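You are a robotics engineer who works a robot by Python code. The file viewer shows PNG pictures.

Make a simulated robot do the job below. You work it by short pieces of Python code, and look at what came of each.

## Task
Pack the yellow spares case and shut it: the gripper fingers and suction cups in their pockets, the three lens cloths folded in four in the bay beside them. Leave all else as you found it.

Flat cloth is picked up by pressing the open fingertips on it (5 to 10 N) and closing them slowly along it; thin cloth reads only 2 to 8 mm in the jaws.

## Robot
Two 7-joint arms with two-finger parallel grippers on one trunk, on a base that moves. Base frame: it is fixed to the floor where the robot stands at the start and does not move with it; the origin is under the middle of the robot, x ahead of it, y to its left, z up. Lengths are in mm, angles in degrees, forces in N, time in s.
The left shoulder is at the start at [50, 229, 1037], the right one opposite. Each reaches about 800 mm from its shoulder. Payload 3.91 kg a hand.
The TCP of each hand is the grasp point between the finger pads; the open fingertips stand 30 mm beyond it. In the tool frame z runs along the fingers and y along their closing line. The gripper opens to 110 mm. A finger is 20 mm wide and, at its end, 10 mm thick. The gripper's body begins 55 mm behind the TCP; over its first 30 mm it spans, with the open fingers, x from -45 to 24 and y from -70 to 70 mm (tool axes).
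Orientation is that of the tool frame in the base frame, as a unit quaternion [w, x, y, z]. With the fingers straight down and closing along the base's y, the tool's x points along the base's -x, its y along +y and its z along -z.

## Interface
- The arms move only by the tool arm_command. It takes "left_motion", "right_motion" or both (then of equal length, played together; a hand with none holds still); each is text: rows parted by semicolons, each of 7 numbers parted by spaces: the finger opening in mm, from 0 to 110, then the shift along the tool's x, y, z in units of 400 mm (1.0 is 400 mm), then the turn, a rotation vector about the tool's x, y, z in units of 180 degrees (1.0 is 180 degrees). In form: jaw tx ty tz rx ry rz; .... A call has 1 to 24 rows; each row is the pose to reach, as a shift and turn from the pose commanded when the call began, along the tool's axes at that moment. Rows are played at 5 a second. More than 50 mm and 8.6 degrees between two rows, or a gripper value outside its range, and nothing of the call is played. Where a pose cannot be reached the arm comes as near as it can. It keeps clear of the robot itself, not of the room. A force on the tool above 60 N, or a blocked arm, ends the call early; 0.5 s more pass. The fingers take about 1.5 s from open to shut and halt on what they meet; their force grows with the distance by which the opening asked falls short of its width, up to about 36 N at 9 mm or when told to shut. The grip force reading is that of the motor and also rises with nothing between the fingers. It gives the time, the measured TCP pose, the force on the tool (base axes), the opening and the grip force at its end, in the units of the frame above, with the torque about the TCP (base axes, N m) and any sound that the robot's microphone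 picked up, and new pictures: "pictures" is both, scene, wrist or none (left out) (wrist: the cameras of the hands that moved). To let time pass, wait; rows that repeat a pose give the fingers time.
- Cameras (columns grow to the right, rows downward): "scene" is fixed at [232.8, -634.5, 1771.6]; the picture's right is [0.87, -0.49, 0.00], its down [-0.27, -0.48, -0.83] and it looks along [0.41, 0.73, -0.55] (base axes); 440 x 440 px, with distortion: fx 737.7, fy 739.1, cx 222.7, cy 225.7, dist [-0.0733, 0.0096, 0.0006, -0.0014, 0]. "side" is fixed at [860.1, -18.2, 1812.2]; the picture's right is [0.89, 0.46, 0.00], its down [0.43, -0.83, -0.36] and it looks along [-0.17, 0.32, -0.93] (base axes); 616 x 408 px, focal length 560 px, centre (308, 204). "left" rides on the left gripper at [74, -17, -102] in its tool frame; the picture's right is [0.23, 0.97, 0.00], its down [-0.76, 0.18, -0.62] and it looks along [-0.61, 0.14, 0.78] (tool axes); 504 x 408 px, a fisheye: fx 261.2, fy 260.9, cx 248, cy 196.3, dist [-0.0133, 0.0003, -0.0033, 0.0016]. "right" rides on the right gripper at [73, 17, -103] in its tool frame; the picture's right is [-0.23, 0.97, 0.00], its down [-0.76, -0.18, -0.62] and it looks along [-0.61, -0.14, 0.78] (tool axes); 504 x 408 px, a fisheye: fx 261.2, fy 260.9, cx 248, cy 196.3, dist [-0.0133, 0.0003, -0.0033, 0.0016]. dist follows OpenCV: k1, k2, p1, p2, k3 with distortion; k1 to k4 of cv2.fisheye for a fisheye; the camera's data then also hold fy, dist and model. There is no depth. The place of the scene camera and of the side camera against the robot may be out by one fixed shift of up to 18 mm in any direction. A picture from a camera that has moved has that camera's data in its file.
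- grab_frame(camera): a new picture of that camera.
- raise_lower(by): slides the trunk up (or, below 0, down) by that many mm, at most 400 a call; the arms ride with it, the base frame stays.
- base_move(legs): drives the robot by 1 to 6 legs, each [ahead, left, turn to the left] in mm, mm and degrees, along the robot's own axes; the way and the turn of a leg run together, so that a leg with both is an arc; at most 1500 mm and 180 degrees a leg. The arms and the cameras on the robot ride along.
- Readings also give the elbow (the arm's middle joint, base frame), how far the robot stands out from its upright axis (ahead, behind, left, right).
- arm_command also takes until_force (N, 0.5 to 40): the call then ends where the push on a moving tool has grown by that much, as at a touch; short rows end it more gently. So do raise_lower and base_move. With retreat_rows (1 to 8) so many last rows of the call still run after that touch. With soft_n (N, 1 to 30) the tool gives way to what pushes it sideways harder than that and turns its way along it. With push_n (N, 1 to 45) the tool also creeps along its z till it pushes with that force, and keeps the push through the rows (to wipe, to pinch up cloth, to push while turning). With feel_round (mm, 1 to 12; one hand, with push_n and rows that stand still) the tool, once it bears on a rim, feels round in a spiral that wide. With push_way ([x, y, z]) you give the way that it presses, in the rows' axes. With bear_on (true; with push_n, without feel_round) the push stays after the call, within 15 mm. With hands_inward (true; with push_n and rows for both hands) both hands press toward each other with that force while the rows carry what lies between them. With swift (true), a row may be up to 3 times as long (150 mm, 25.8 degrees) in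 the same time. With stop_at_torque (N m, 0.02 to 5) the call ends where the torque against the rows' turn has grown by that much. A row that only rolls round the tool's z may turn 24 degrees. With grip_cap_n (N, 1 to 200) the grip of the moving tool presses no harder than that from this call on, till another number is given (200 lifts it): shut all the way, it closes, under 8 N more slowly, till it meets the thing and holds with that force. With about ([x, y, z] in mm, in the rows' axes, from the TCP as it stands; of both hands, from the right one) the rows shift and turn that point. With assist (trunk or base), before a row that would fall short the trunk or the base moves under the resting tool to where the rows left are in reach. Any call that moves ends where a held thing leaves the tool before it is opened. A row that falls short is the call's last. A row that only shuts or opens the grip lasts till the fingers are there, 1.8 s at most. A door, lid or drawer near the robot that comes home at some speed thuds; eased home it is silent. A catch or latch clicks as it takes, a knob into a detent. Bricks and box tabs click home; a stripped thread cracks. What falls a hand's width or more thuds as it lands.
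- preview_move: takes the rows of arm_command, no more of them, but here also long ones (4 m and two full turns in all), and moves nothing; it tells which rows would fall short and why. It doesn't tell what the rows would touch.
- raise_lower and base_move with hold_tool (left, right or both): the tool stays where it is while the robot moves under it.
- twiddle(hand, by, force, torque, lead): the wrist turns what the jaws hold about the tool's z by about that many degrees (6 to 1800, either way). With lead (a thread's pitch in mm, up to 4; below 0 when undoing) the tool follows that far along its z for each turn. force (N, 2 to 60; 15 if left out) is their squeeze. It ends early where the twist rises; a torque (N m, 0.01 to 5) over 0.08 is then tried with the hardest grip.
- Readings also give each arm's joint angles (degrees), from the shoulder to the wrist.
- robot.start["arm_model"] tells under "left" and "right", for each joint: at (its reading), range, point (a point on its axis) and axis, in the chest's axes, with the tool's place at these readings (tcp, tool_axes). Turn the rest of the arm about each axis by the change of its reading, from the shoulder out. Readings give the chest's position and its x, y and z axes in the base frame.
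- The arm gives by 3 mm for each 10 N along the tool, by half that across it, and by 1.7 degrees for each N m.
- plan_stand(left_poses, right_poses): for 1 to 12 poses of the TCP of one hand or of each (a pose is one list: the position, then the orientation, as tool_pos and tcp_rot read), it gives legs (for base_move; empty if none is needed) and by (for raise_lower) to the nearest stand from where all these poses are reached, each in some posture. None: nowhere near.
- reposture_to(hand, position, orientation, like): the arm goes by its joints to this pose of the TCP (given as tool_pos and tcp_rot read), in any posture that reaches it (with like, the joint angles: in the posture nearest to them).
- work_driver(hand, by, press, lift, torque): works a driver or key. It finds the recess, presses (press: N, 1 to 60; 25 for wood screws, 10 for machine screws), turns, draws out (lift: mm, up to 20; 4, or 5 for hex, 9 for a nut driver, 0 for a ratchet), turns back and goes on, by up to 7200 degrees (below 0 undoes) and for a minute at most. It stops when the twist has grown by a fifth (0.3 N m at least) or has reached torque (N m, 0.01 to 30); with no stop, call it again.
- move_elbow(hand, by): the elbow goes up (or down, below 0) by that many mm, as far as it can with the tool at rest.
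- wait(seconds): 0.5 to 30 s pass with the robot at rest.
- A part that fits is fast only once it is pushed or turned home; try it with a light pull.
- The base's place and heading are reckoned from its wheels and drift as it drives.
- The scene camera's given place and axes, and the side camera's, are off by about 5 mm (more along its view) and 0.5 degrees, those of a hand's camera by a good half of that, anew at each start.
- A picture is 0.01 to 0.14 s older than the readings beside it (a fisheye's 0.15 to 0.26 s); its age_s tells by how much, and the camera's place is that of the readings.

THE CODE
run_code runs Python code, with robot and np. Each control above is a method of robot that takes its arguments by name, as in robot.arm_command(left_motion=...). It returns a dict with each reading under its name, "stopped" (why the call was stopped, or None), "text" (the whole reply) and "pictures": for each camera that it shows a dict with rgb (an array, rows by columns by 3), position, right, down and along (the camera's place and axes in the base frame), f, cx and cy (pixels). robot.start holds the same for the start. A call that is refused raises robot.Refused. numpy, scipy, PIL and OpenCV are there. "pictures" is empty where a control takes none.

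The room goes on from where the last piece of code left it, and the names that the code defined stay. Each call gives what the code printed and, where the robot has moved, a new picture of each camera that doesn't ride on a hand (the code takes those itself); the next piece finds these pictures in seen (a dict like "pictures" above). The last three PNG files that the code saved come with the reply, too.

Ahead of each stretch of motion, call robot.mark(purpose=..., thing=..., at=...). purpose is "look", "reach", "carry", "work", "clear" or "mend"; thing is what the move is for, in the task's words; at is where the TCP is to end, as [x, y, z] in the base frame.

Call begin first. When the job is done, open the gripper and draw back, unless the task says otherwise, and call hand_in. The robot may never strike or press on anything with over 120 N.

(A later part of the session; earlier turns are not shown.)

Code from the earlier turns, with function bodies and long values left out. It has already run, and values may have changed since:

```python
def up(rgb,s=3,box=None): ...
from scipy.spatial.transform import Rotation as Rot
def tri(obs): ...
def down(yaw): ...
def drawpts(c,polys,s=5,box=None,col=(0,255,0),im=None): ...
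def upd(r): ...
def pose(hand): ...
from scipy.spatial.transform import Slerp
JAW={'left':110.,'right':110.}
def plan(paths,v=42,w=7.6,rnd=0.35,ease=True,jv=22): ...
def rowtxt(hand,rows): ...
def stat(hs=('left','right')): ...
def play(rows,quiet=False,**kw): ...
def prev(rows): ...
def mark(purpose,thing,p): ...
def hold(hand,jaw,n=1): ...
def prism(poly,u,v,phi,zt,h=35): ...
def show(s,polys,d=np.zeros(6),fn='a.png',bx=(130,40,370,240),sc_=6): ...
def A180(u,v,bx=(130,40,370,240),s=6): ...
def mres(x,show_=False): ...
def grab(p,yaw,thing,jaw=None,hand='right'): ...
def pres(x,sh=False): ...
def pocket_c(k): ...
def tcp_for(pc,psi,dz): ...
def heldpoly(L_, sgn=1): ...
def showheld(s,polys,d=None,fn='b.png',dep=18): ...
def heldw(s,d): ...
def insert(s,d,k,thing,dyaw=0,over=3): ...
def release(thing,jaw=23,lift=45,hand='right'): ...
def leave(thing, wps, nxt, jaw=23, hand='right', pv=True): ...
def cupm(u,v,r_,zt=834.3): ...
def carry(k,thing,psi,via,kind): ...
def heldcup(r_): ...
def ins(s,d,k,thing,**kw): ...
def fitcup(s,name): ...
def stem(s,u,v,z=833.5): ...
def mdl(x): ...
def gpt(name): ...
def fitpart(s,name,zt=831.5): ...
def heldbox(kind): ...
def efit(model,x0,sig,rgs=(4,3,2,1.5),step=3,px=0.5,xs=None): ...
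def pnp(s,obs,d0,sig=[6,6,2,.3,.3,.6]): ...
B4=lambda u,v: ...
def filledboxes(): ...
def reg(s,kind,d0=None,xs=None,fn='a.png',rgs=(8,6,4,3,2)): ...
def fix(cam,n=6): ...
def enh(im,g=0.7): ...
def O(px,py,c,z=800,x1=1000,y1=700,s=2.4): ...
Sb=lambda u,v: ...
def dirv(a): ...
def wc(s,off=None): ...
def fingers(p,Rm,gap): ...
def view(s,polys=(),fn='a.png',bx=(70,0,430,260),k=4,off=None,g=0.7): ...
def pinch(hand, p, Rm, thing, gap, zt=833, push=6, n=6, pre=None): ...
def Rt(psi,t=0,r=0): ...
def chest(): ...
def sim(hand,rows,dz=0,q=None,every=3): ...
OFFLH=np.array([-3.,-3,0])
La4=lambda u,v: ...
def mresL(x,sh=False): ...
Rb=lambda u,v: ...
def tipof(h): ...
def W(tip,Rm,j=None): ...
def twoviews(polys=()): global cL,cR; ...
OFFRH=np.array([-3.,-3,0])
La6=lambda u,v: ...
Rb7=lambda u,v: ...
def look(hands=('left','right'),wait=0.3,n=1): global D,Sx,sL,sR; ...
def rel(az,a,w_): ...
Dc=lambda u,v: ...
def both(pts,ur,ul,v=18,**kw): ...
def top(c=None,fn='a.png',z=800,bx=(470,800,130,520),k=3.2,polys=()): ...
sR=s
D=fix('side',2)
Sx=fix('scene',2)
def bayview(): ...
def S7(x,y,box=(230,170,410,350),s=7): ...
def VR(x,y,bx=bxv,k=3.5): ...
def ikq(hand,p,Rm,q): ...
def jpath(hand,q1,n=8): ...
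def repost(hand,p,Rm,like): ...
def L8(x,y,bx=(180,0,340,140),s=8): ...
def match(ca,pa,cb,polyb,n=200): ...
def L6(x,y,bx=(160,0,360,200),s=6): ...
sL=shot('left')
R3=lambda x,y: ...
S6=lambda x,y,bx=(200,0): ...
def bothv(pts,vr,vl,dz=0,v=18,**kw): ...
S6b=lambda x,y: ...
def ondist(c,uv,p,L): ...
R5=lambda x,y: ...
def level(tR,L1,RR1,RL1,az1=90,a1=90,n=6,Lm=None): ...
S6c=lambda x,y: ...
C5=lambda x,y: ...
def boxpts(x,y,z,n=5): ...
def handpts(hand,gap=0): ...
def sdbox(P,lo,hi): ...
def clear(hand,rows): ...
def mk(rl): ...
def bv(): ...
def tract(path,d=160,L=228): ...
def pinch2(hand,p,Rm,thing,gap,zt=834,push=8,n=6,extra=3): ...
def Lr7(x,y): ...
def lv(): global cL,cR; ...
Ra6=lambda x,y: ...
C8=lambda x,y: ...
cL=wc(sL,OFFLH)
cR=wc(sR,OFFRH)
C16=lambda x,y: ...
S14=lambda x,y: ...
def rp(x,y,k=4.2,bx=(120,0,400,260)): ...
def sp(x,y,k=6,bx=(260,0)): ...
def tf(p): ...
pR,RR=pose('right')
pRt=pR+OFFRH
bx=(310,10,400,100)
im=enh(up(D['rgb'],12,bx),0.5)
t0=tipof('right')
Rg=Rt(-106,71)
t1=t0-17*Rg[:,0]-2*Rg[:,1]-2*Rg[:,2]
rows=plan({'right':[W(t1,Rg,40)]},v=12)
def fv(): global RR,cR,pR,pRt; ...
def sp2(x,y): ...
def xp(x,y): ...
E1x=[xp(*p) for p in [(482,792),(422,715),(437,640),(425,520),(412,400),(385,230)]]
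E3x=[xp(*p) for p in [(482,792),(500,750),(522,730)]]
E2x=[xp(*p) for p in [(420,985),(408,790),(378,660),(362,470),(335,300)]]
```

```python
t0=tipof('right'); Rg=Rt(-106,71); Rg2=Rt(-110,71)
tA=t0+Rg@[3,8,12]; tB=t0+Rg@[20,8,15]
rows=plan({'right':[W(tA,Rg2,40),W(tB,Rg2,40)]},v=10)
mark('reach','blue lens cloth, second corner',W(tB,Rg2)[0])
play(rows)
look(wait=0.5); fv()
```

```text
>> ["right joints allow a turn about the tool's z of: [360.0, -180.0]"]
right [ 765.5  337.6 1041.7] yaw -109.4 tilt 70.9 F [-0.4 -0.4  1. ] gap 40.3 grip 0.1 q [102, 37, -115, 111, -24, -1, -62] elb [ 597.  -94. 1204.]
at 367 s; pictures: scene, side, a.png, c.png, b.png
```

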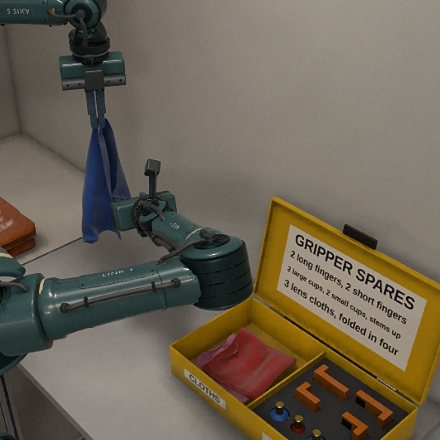

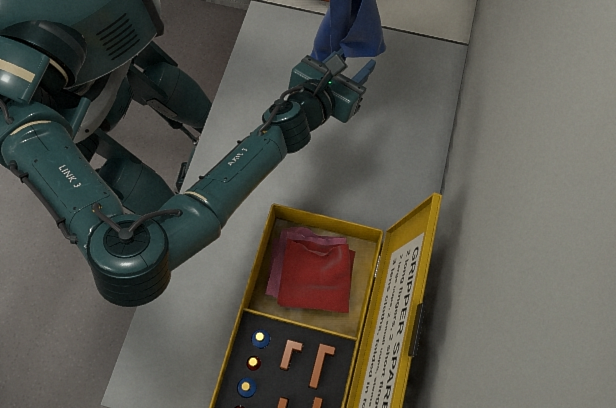

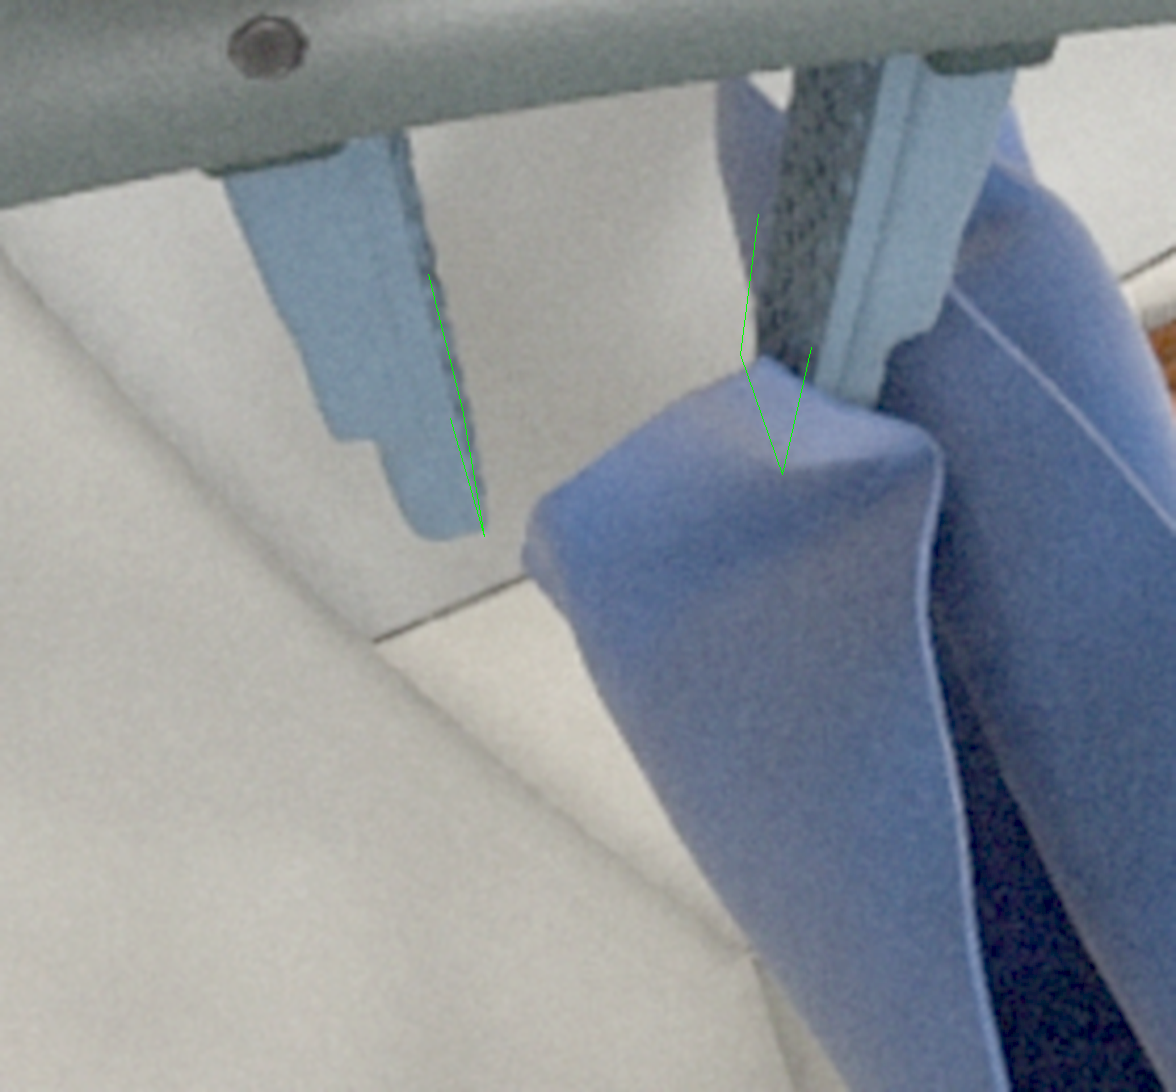

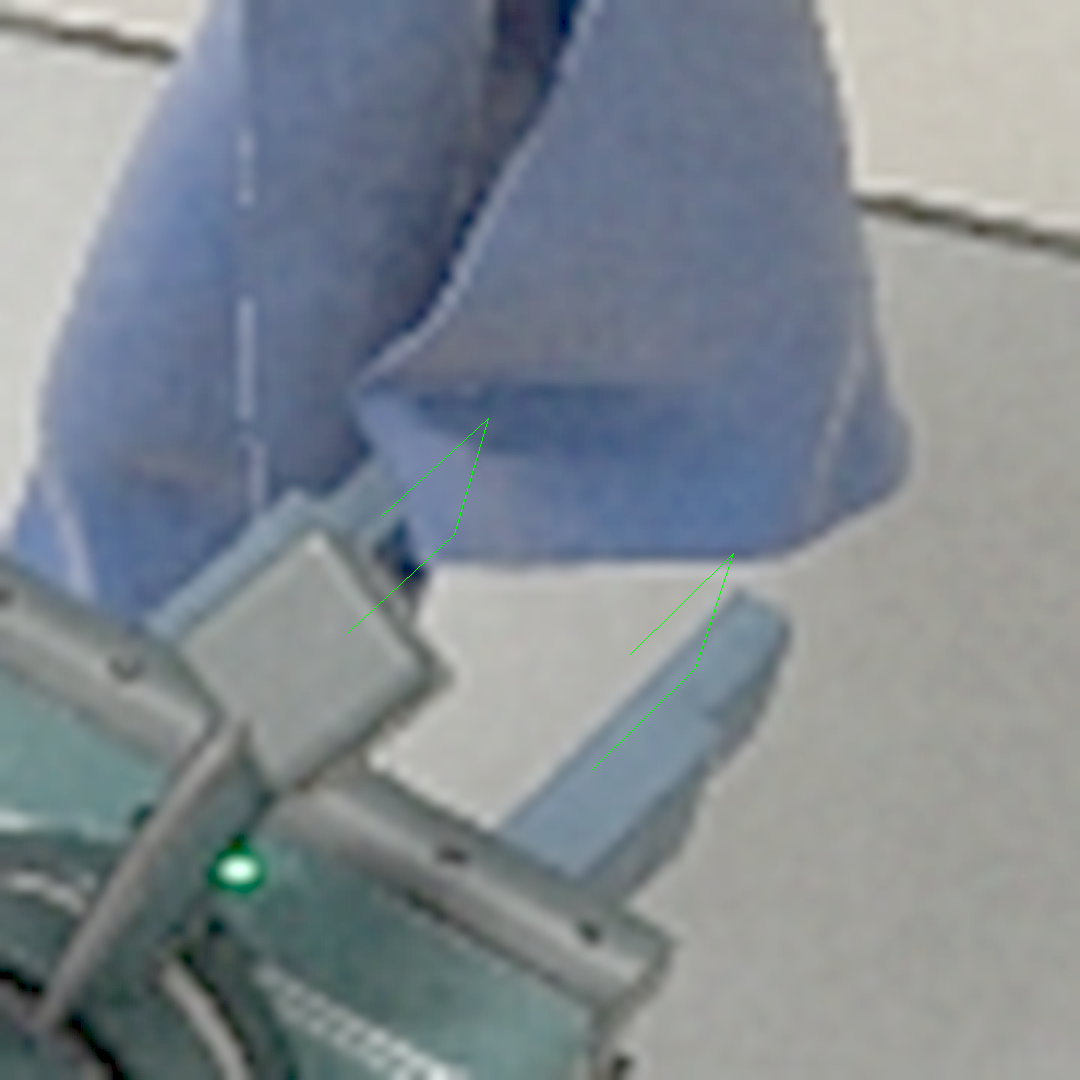

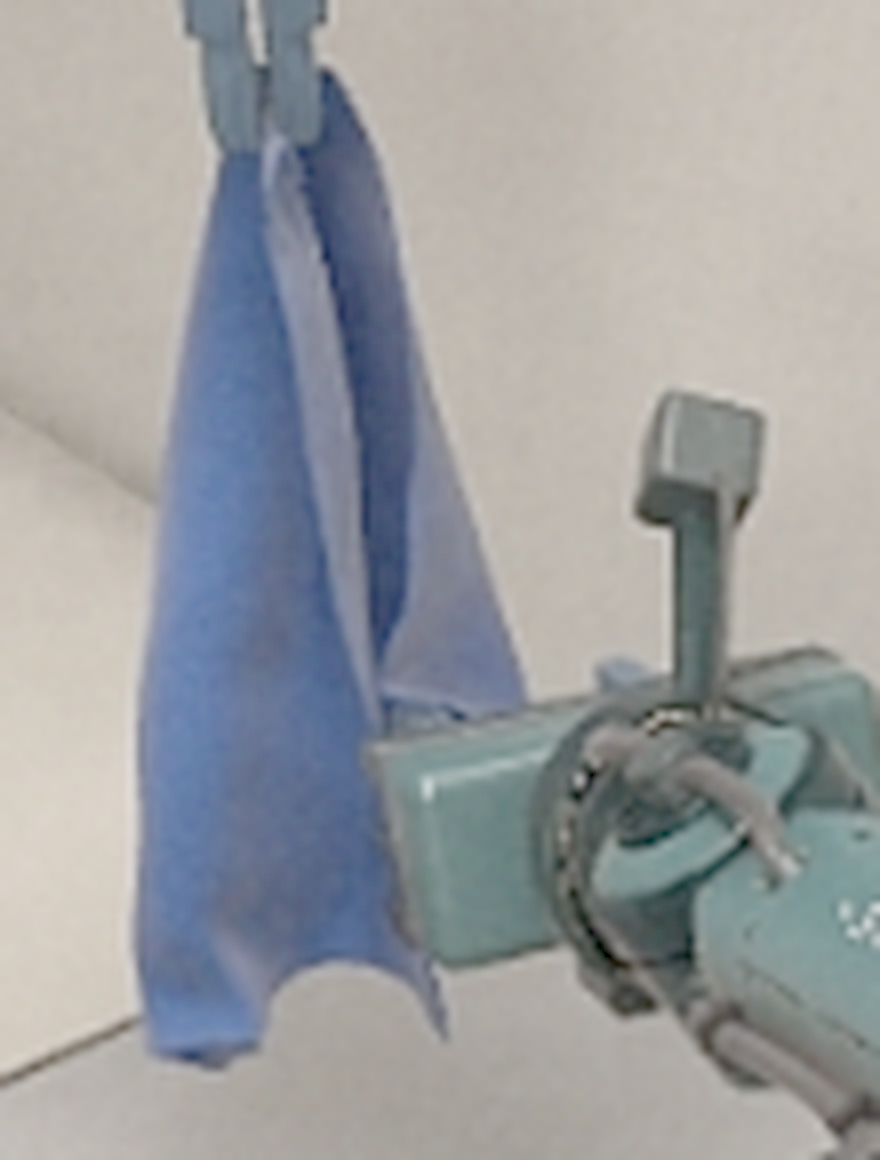

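```python
t0=tipof('right'); R0=pose('right')[1]
def rz(a): return Rot.from_euler('z',a,degrees=True).as_matrix()
def padpose(cx,cy,dz,a,g):
    n=rz(a)@[0,1,0]; c=np.array([cx,cy,dz])+g/2*n
    return W(t0+R0@c,R0@rz(a),g)
wps=[padpose(-11,-24,1,-20,40),padpose(-2,-31,4,-36,40)]
rows=plan({'right':wps},v=10,w=7)
r=prev(rows); print(len(rows['right']))
mark('mend','blue lens cloth, second corner',wps[-1][0])
play(rows)
look(wait=0.5); fv()
```

```text
preview 7 rows: every row is in reach
7
  >> ["right joints allow a turn about the tool's z of: [360.0, -140.0]"]
right [ 753.8  349.3 1050.2] yaw -43.7 tilt 71.0 F [-0.1 -0.2  0.4] gap 40.3 grip 0.1 q [107, 34, -119, 113, -40, -6, -78] elb [ 599.  -81. 1228.]
at 369 s; pictures: scene, side, a.png, c.png, b.png
```

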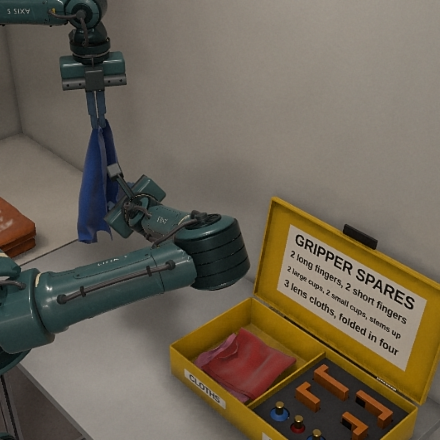

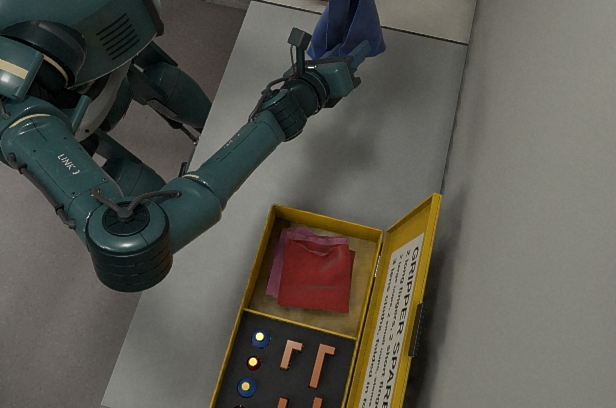

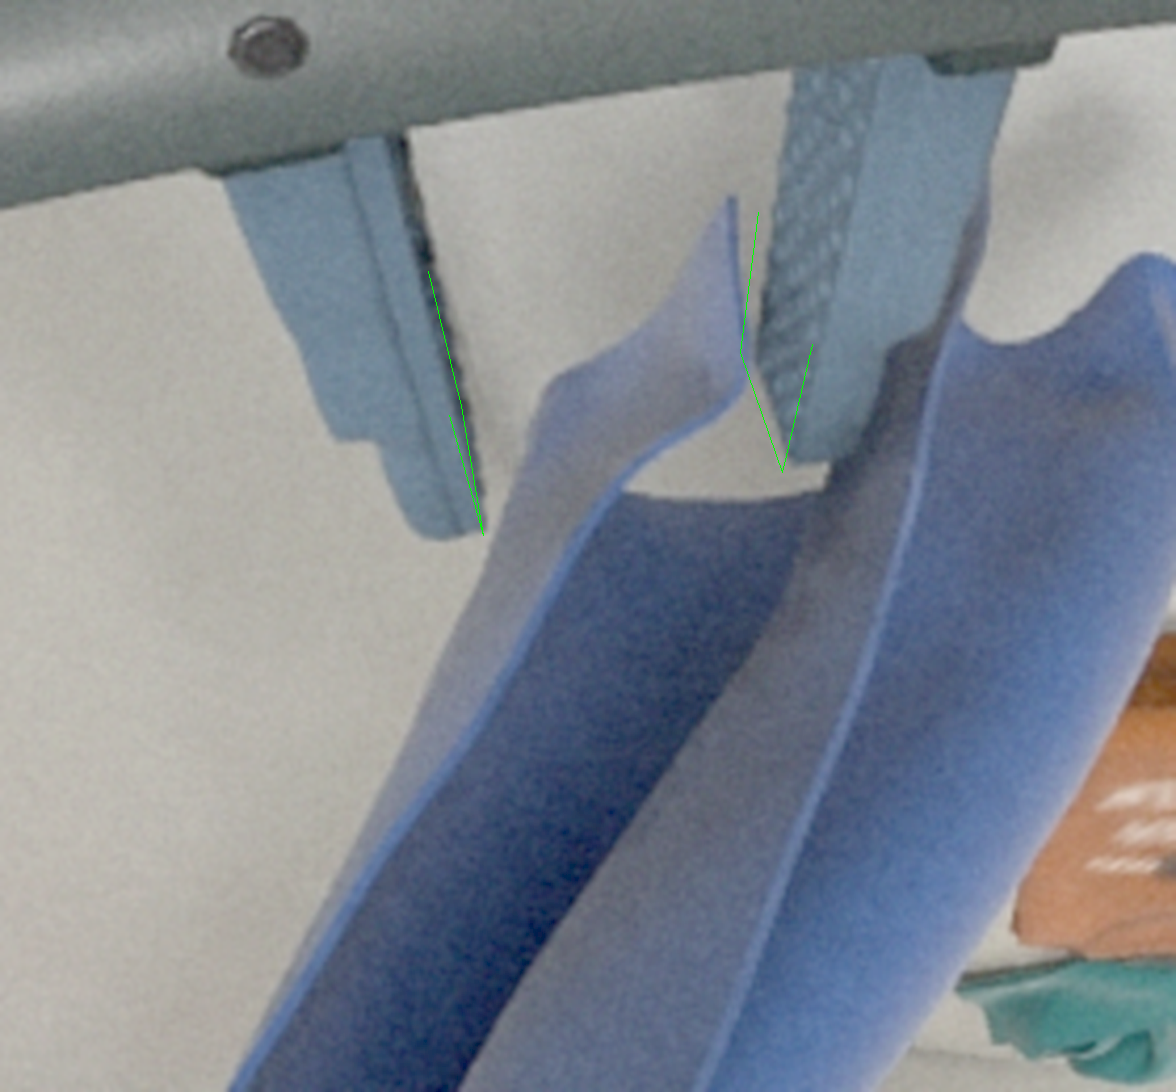

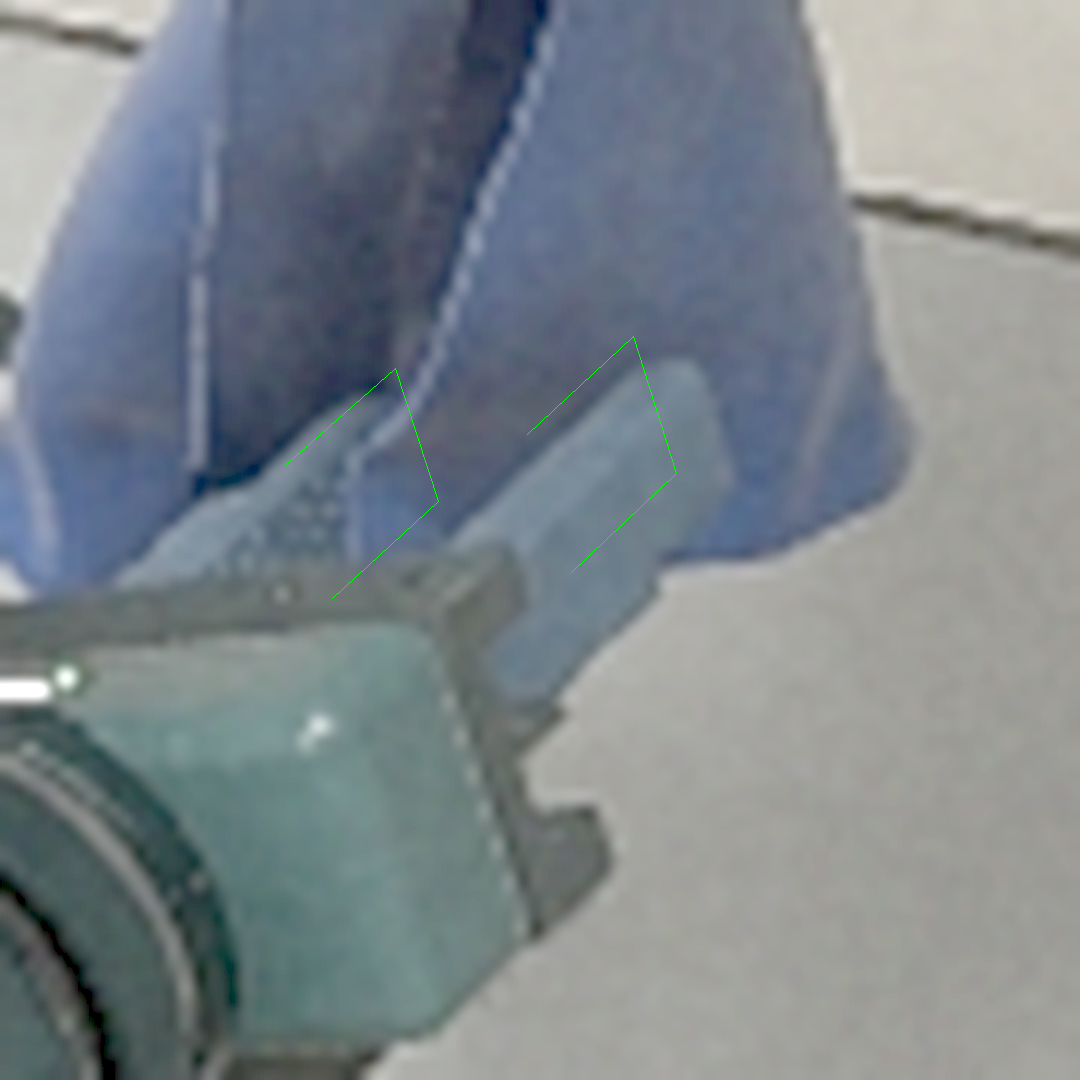

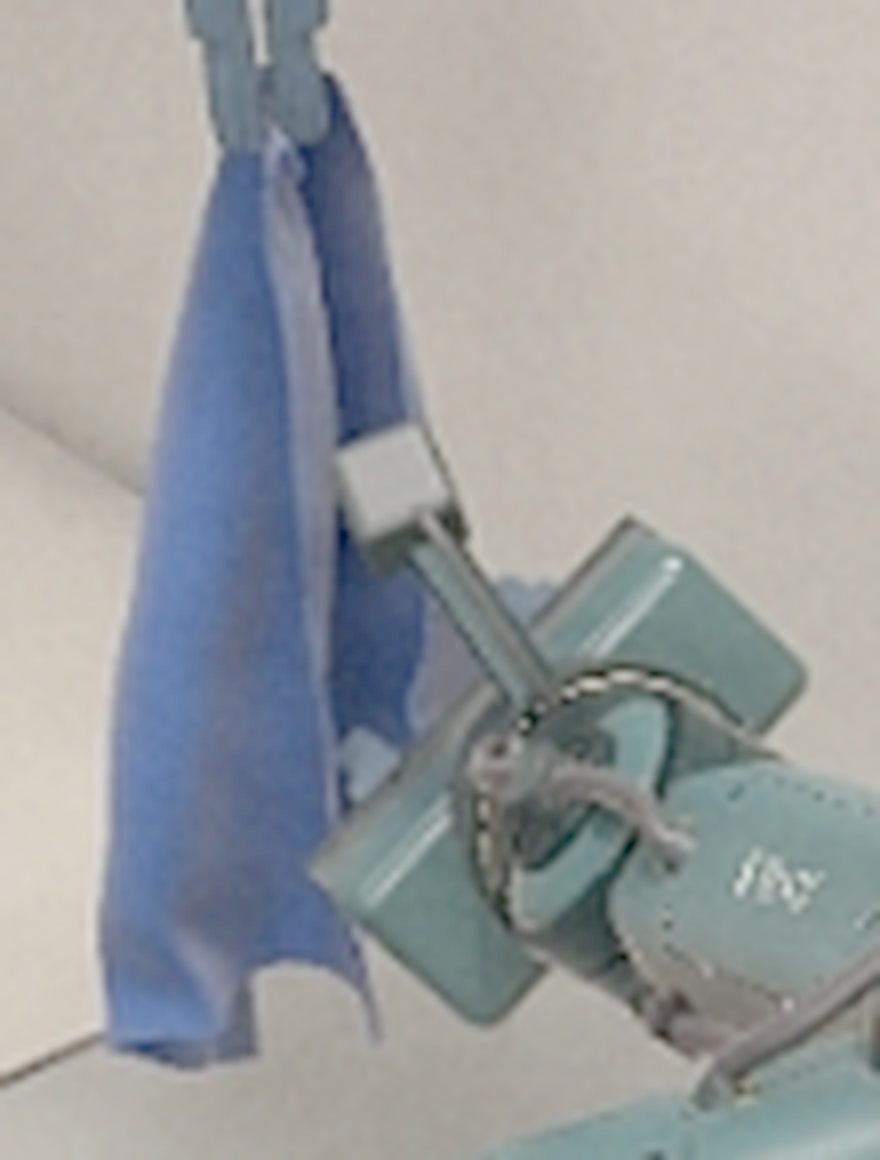

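```python
c=tri([(cR,rp(742,395)),(D,sp2(352,460))]); print('kink',c,tf(c[0])); K=c[0]
c=tri([(cR,rp(742,395)),(Sx,xp(408,722))]); print('kink',c,tf(c[0]))
c=tri([(D,sp2(352,460)),(Sx,xp(408,722))]); print('kink',c,tf(c[0]))
for L in (25,27,30):
    try:
        q=ondist(cR,rp(732,197),K,L); print(L,q,[tf(x) for x in np.atleast_2d(q)])
    except Exception as e: print(e)
E1s=[sp2(*p) for p in [(355,555),(352,460),(410,405),(445,330),(490,190),(555,10)]]
for p in [(738,300),(630,470),(520,650),(400,835),(240,1080)]:
    m=match(cR,rp(*p),D,E1s); print('E1',m,tf(m[0]))
```

```text
kink (array([ 738.09751686,  357.30580307, 1047.40642999]), [[-0.3, 3.6], [0.3, -1.1]]) [  8.7 -13.    6.6]
kink (array([ 742.96290318,  362.95241458, 1040.79967727]), [[3.2, 2.1], [-1.0, 0.0]]) [  3.9 -13.2  15.3]
kink (array([ 738.70304441,  354.06401899, 1047.3260915 ]), [[0.2, 0.6], [-0.5, -0.3]]) [  6.9 -12.3   3.9]
25 [ 743.67968223  343.60687237 1027.25255376] [array([-15.4, -18.5,   2.8])]
27 [ 744.81563664  344.9303603  1024.36917142] [array([-17.5, -19.3,   5.2])]
30 [ 746.30683542  346.66773951 1020.58407565] [array([-20.3, -20.3,   8.5])]
E1 (array([ 740.,  351., 1041.]), np.float64(0.0), np.float64(0.38)) [  0.1 -14.5   3.7]
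E1 (array([ 746.,  359., 1063.]), np.float64(0.0), np.float64(2.36)) [17.7  2.   5.6]
E1 (array([ 750.,  365., 1085.]), np.float64(0.4), np.float64(3.62)) [35.3 17.1  5. ]
E1 (array([ 754.,  370., 1107.]), np.float64(0.2), np.float64(4.45)) [52.4 32.2  3.6]
E1 (array([ 755.,  367., 1133.]), np.float64(15.9), np.float64(5.0)) [70.4 47.9 -7.2]
at 369 s; pictures: none, as the robot has not moved
```

```python
t0=tipof('right'); R0=pose('right')[1]
tC=t0+R0@[1,-9,1]
rws=[W(t0+(tC-t0)*s,R0,j) for s,j in [(0.3,30),(0.6,20),(0.9,10),(1,0),(1,0),(1,0)]]
mark('work','blue lens cloth, second corner',rws[-1][0])
play({'right':rws})
def level2(vL,uu,zt,L1,psi0,n=8):
    r0=tipof('right'); l0=tipof('left'); d=r0-l0; L0=np.hypot(d[1],d[2]); a0=np.degrees(np.arctan2(-d[1],-d[2]))
    sr=Slerp([0,1],Rot.from_matrix([pose('right')[1],down(-90)])); wr=[];wl=[]
    for s in np.linspace(0,1,n+1)[1:]:
        a=np.radians(a0+(90-a0)*s); L=L0+(L1-L0)*s**1.4; zr=r0[2]+(zt[1]-r0[2])*s**0.7
        l=np.array([l0[0]+(uu-l0[0])*s,l0[1]+(vL-l0[1])*s,zr+L*np.cos(a)+(zt[0]-zt[1])*s])
        r_=np.array([l[0]+d[0]*(1-s),l[1]-L*np.sin(a),zr])
        wr.append(W(r_,sr(s).as_matrix(),0)); wl.append(W(l,down(psi0+(90-psi0)*s),0))
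    return {'right':wr,'left':wl}
pth=level2(393,745,(1080,1070),190,240)
rowsL=plan(pth,v=30,w=7.8); print(len(rowsL['right']))
r=prev(rowsL)
look(wait=0.0); fv()
```

```text
>> ["right joints allow a turn about the tool's z of: [360.0, -140.0]"]
right [ 746.1  351.6 1045.7] yaw -43.6 tilt 71.0 F [-0.4 -0.1  0.9] gap 1.9 grip 36.0 q [108, 33, -121, 115, -40, -8, -79] elb [ 601.  -78. 1231.]
21
preview 21 rows: every row is in reach
at 371 s; pictures: scene, side, a.png, c.png, b.png
```

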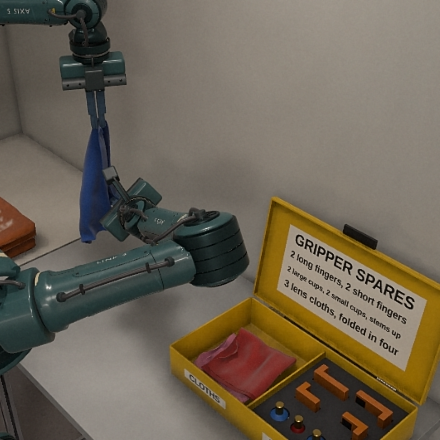

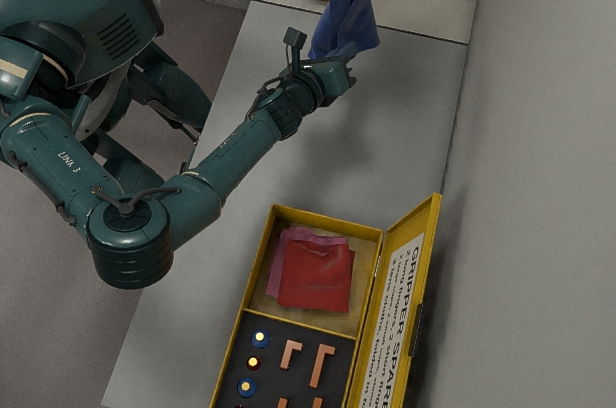

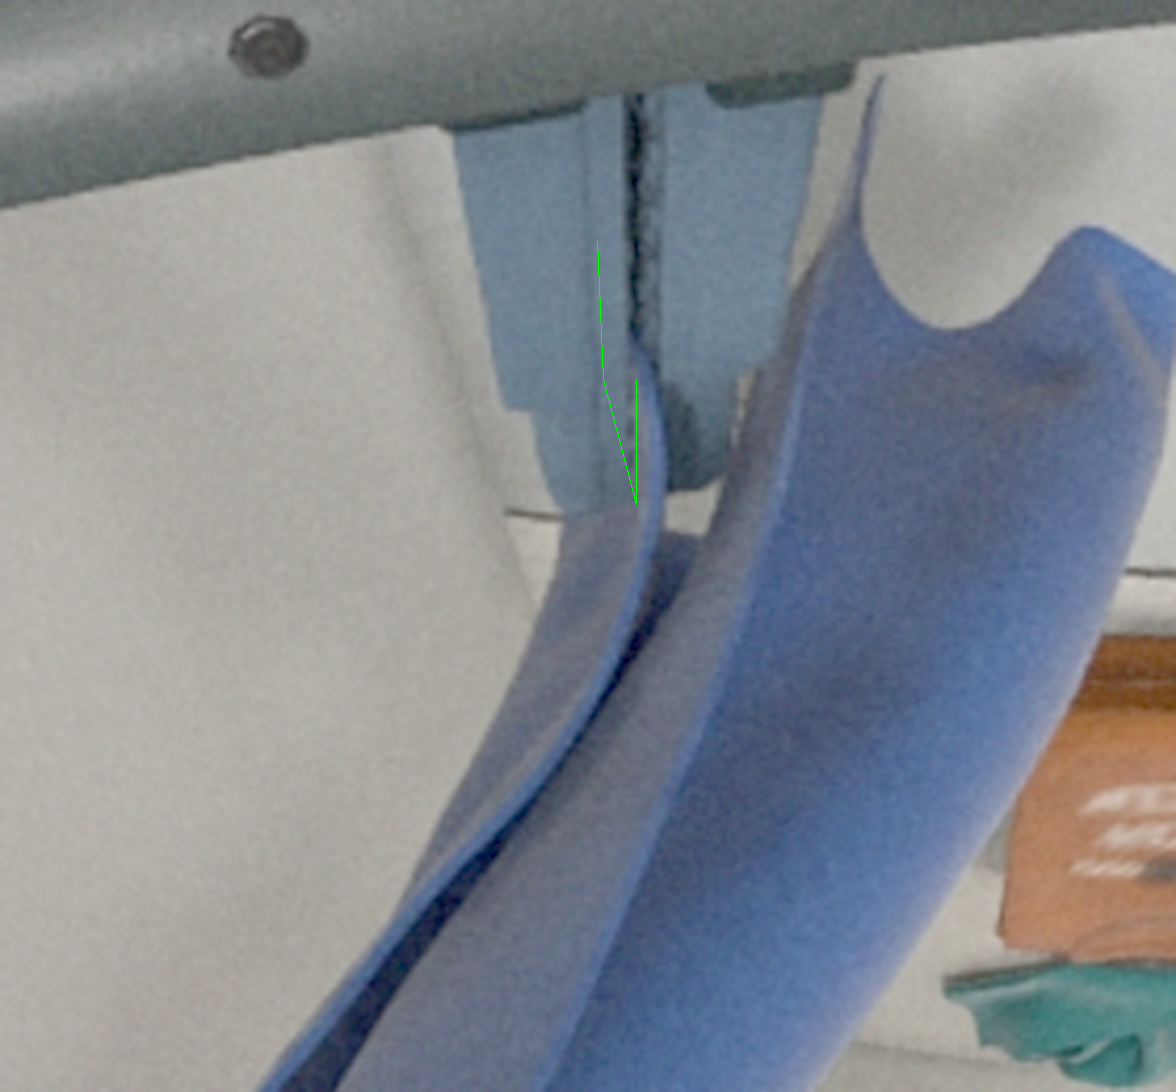

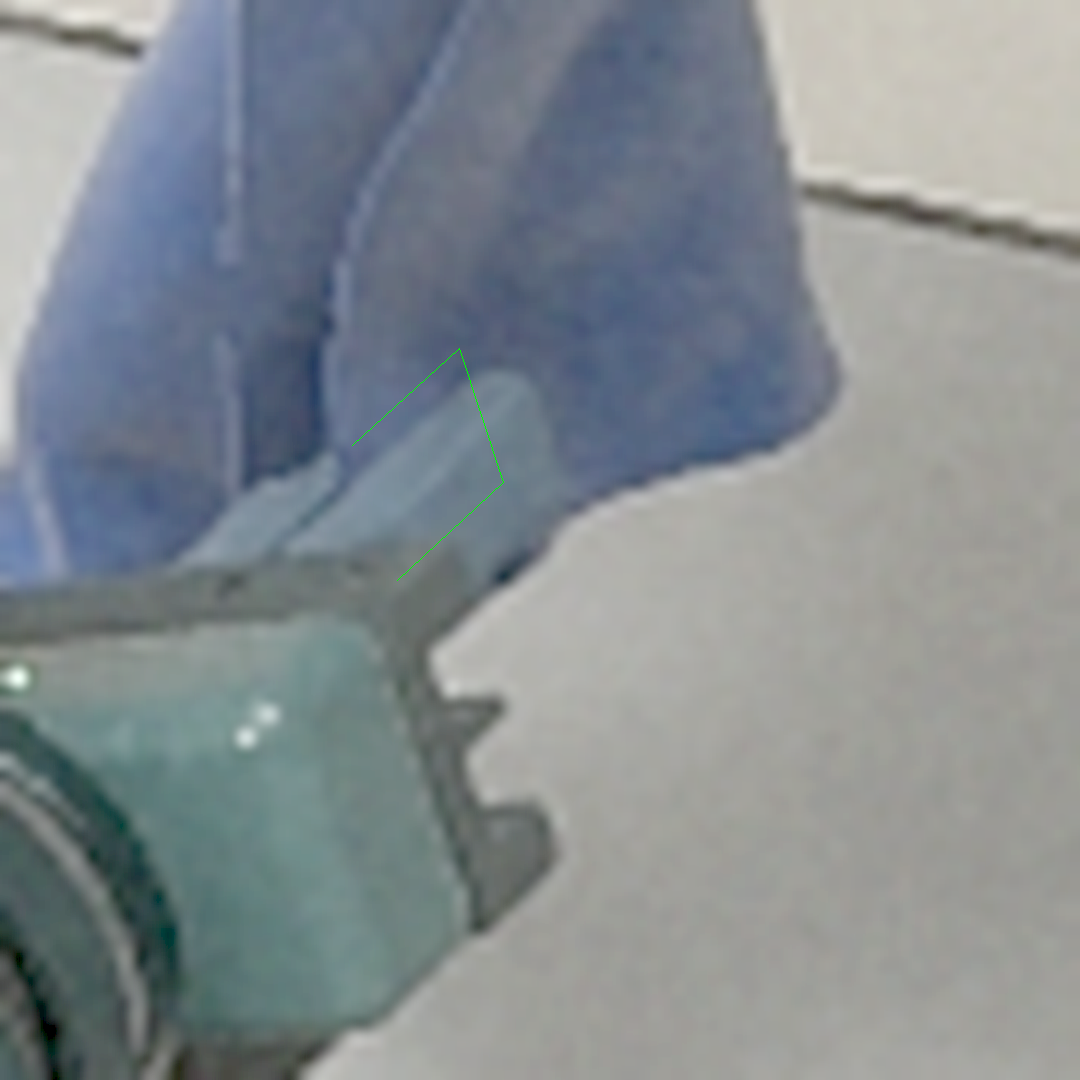

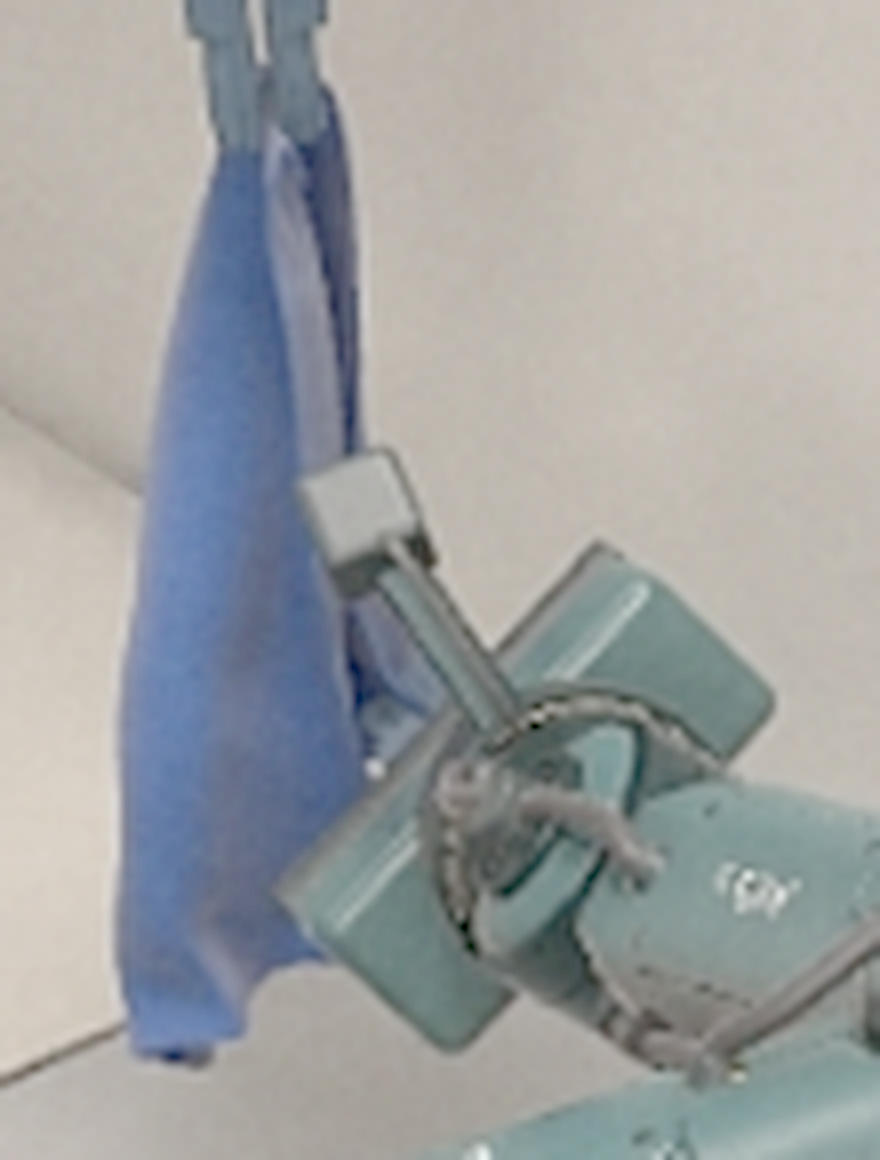

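```python
print([ (np.round(tipof(h))) for h in('left','right')])
for i in range(0,21,3):
    l=rowsL['left'][i]; r_=rowsL['right'][i]; tl=l[0]+30*l[1][:,2]; tr=r_[0]+30*r_[1][:,2]; print(i,tl.round(),tr.round(),round(np.linalg.norm(tl-tr)))
sim('right',rowsL['right']); sim('left',rowsL['left'])
```

```text
[array([ 738.,  388., 1195.]), array([ 756.,  378., 1036.])]
0 [ 738.  388. 1196.] [ 755.  373. 1038.] 160
3 [ 739.  389. 1201.] [ 754.  338. 1046.] 164
6 [ 740.  390. 1195.] [ 752.  303. 1051.] 168
9 [ 741.  390. 1182.] [ 751.  271. 1056.] 173
12 [ 742.  391. 1160.] [ 749.  244. 1060.] 178
15 [ 743.  392. 1132.] [ 747.  222. 1064.] 183
18 [ 744.  393. 1098.] [ 746.  208. 1068.] 187
   [ 746.  346. 1048.] 0 [111, 33, -123, 115, -38, -7, -78] elb [ 597.  -78. 1243.]
   [ 744.  314. 1061.] 0 [126, 32, -132, 117, -32, 1, -73] elb [ 570.  -73. 1307.]
   [ 744.  283. 1071.] 0 [137, 29, -139, 116, -29, 11, -68] elb [ 543.  -63. 1349.]
   [ 743.  255. 1080.] 0 [144, 26, -143, 113, -27, 23, -63] elb [ 523.  -48. 1378.]
   [ 743.  232. 1087.] 0 [147, 23, -145, 109, -28, 35, -59] elb [ 513.  -30. 1394.]
   [ 744.  215. 1093.] 0 [148, 19, -145, 104, -29, 47, -54] elb [ 514.  -11. 1402.]
   [ 745.  205. 1098.] 0 [147, 14, -145, 98, -30, 59, -51] elb [ 521.   17. 1405.]
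   [ 745.  203. 1100.] 0 [146, 11, -145, 95, -30, 64, -50] elb [ 526.   32. 1405.]
   [ 738.  388. 1226.] 0 [145, 15, -125, 79, -36, 90, 103] elb [ 525.  599. 1401.]
   [ 739.  389. 1231.] 0 [142, 16, -120, 78, -40, 92, 83] elb [ 534.  606. 1392.]
   [ 740.  390. 1225.] 0 [139, 18, -116, 79, -44, 94, 63] elb [ 543.  614. 1381.]
   [ 741.  390. 1212.] 0 [136, 20, -112, 81, -48, 94, 43] elb [ 554.  623. 1368.]
   [ 742.  391. 1190.] 0 [132, 21, -109, 84, -52, 93, 23] elb [ 565.  632. 1352.]
   [ 743.  392. 1162.] 0 [128, 23, -107, 87, -56, 92, 3] elb [ 576.  641. 1333.]
   [ 744.  393. 1128.] 0 [123, 25, -105, 91, -61, 89, -17] elb [ 587.  649. 1311.]
   [ 745.  393. 1110.] 0 [120, 25, -105, 92, -63, 88, -27] elb [ 592.  652. 1300.]
at 371 s; pictures: none, as the robot has not moved
```

```python
mark('work','blue lens cloth, spread between both hands',rowsL['right'][-1][0])
play(rowsL)
look(wait=0.4)
def hv():
    global cL,cR
    cL=wc(sL,OFFLH); cR=wc(sR,OFFRH)
    enh(up(Sx['rgb'],5,(50,130,270,390)),0.55).save('c.png')
    view(sR,fn='a.png',off=OFFRH,bx=(100,0,400,220),k=3.6,g=0.55); view(sL,fn='b.png',off=OFFLH,bx=(100,0,400,220),k=3.6,g=0.55)
hv()
```

```text
>> ["left joints allow a turn about the tool's z of: [150.0, -220.0]", "right joints allow a turn about the tool's z of: [220.0, -140.0]"]
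right [ 744.   202.5 1100.1] yaw -90.1 tilt 0.2 F [-0.4  0.1 -0.5] gap 1.9 grip 35.6 q [142, 16, -138, 95, -38, 68, -44] elb [ 539.    6. 1387.]
left [ 745.4  393.4 1110.4] yaw 90.0 tilt 0.3 F [-0.2 -0.3  0.1] gap 2.4 grip 26.6 q [120, 26, -104, 92, -63, 89, -27] elb [ 593.  653. 1297.]
at 376 s; pictures: scene, side, c.png, a.png, b.png
```

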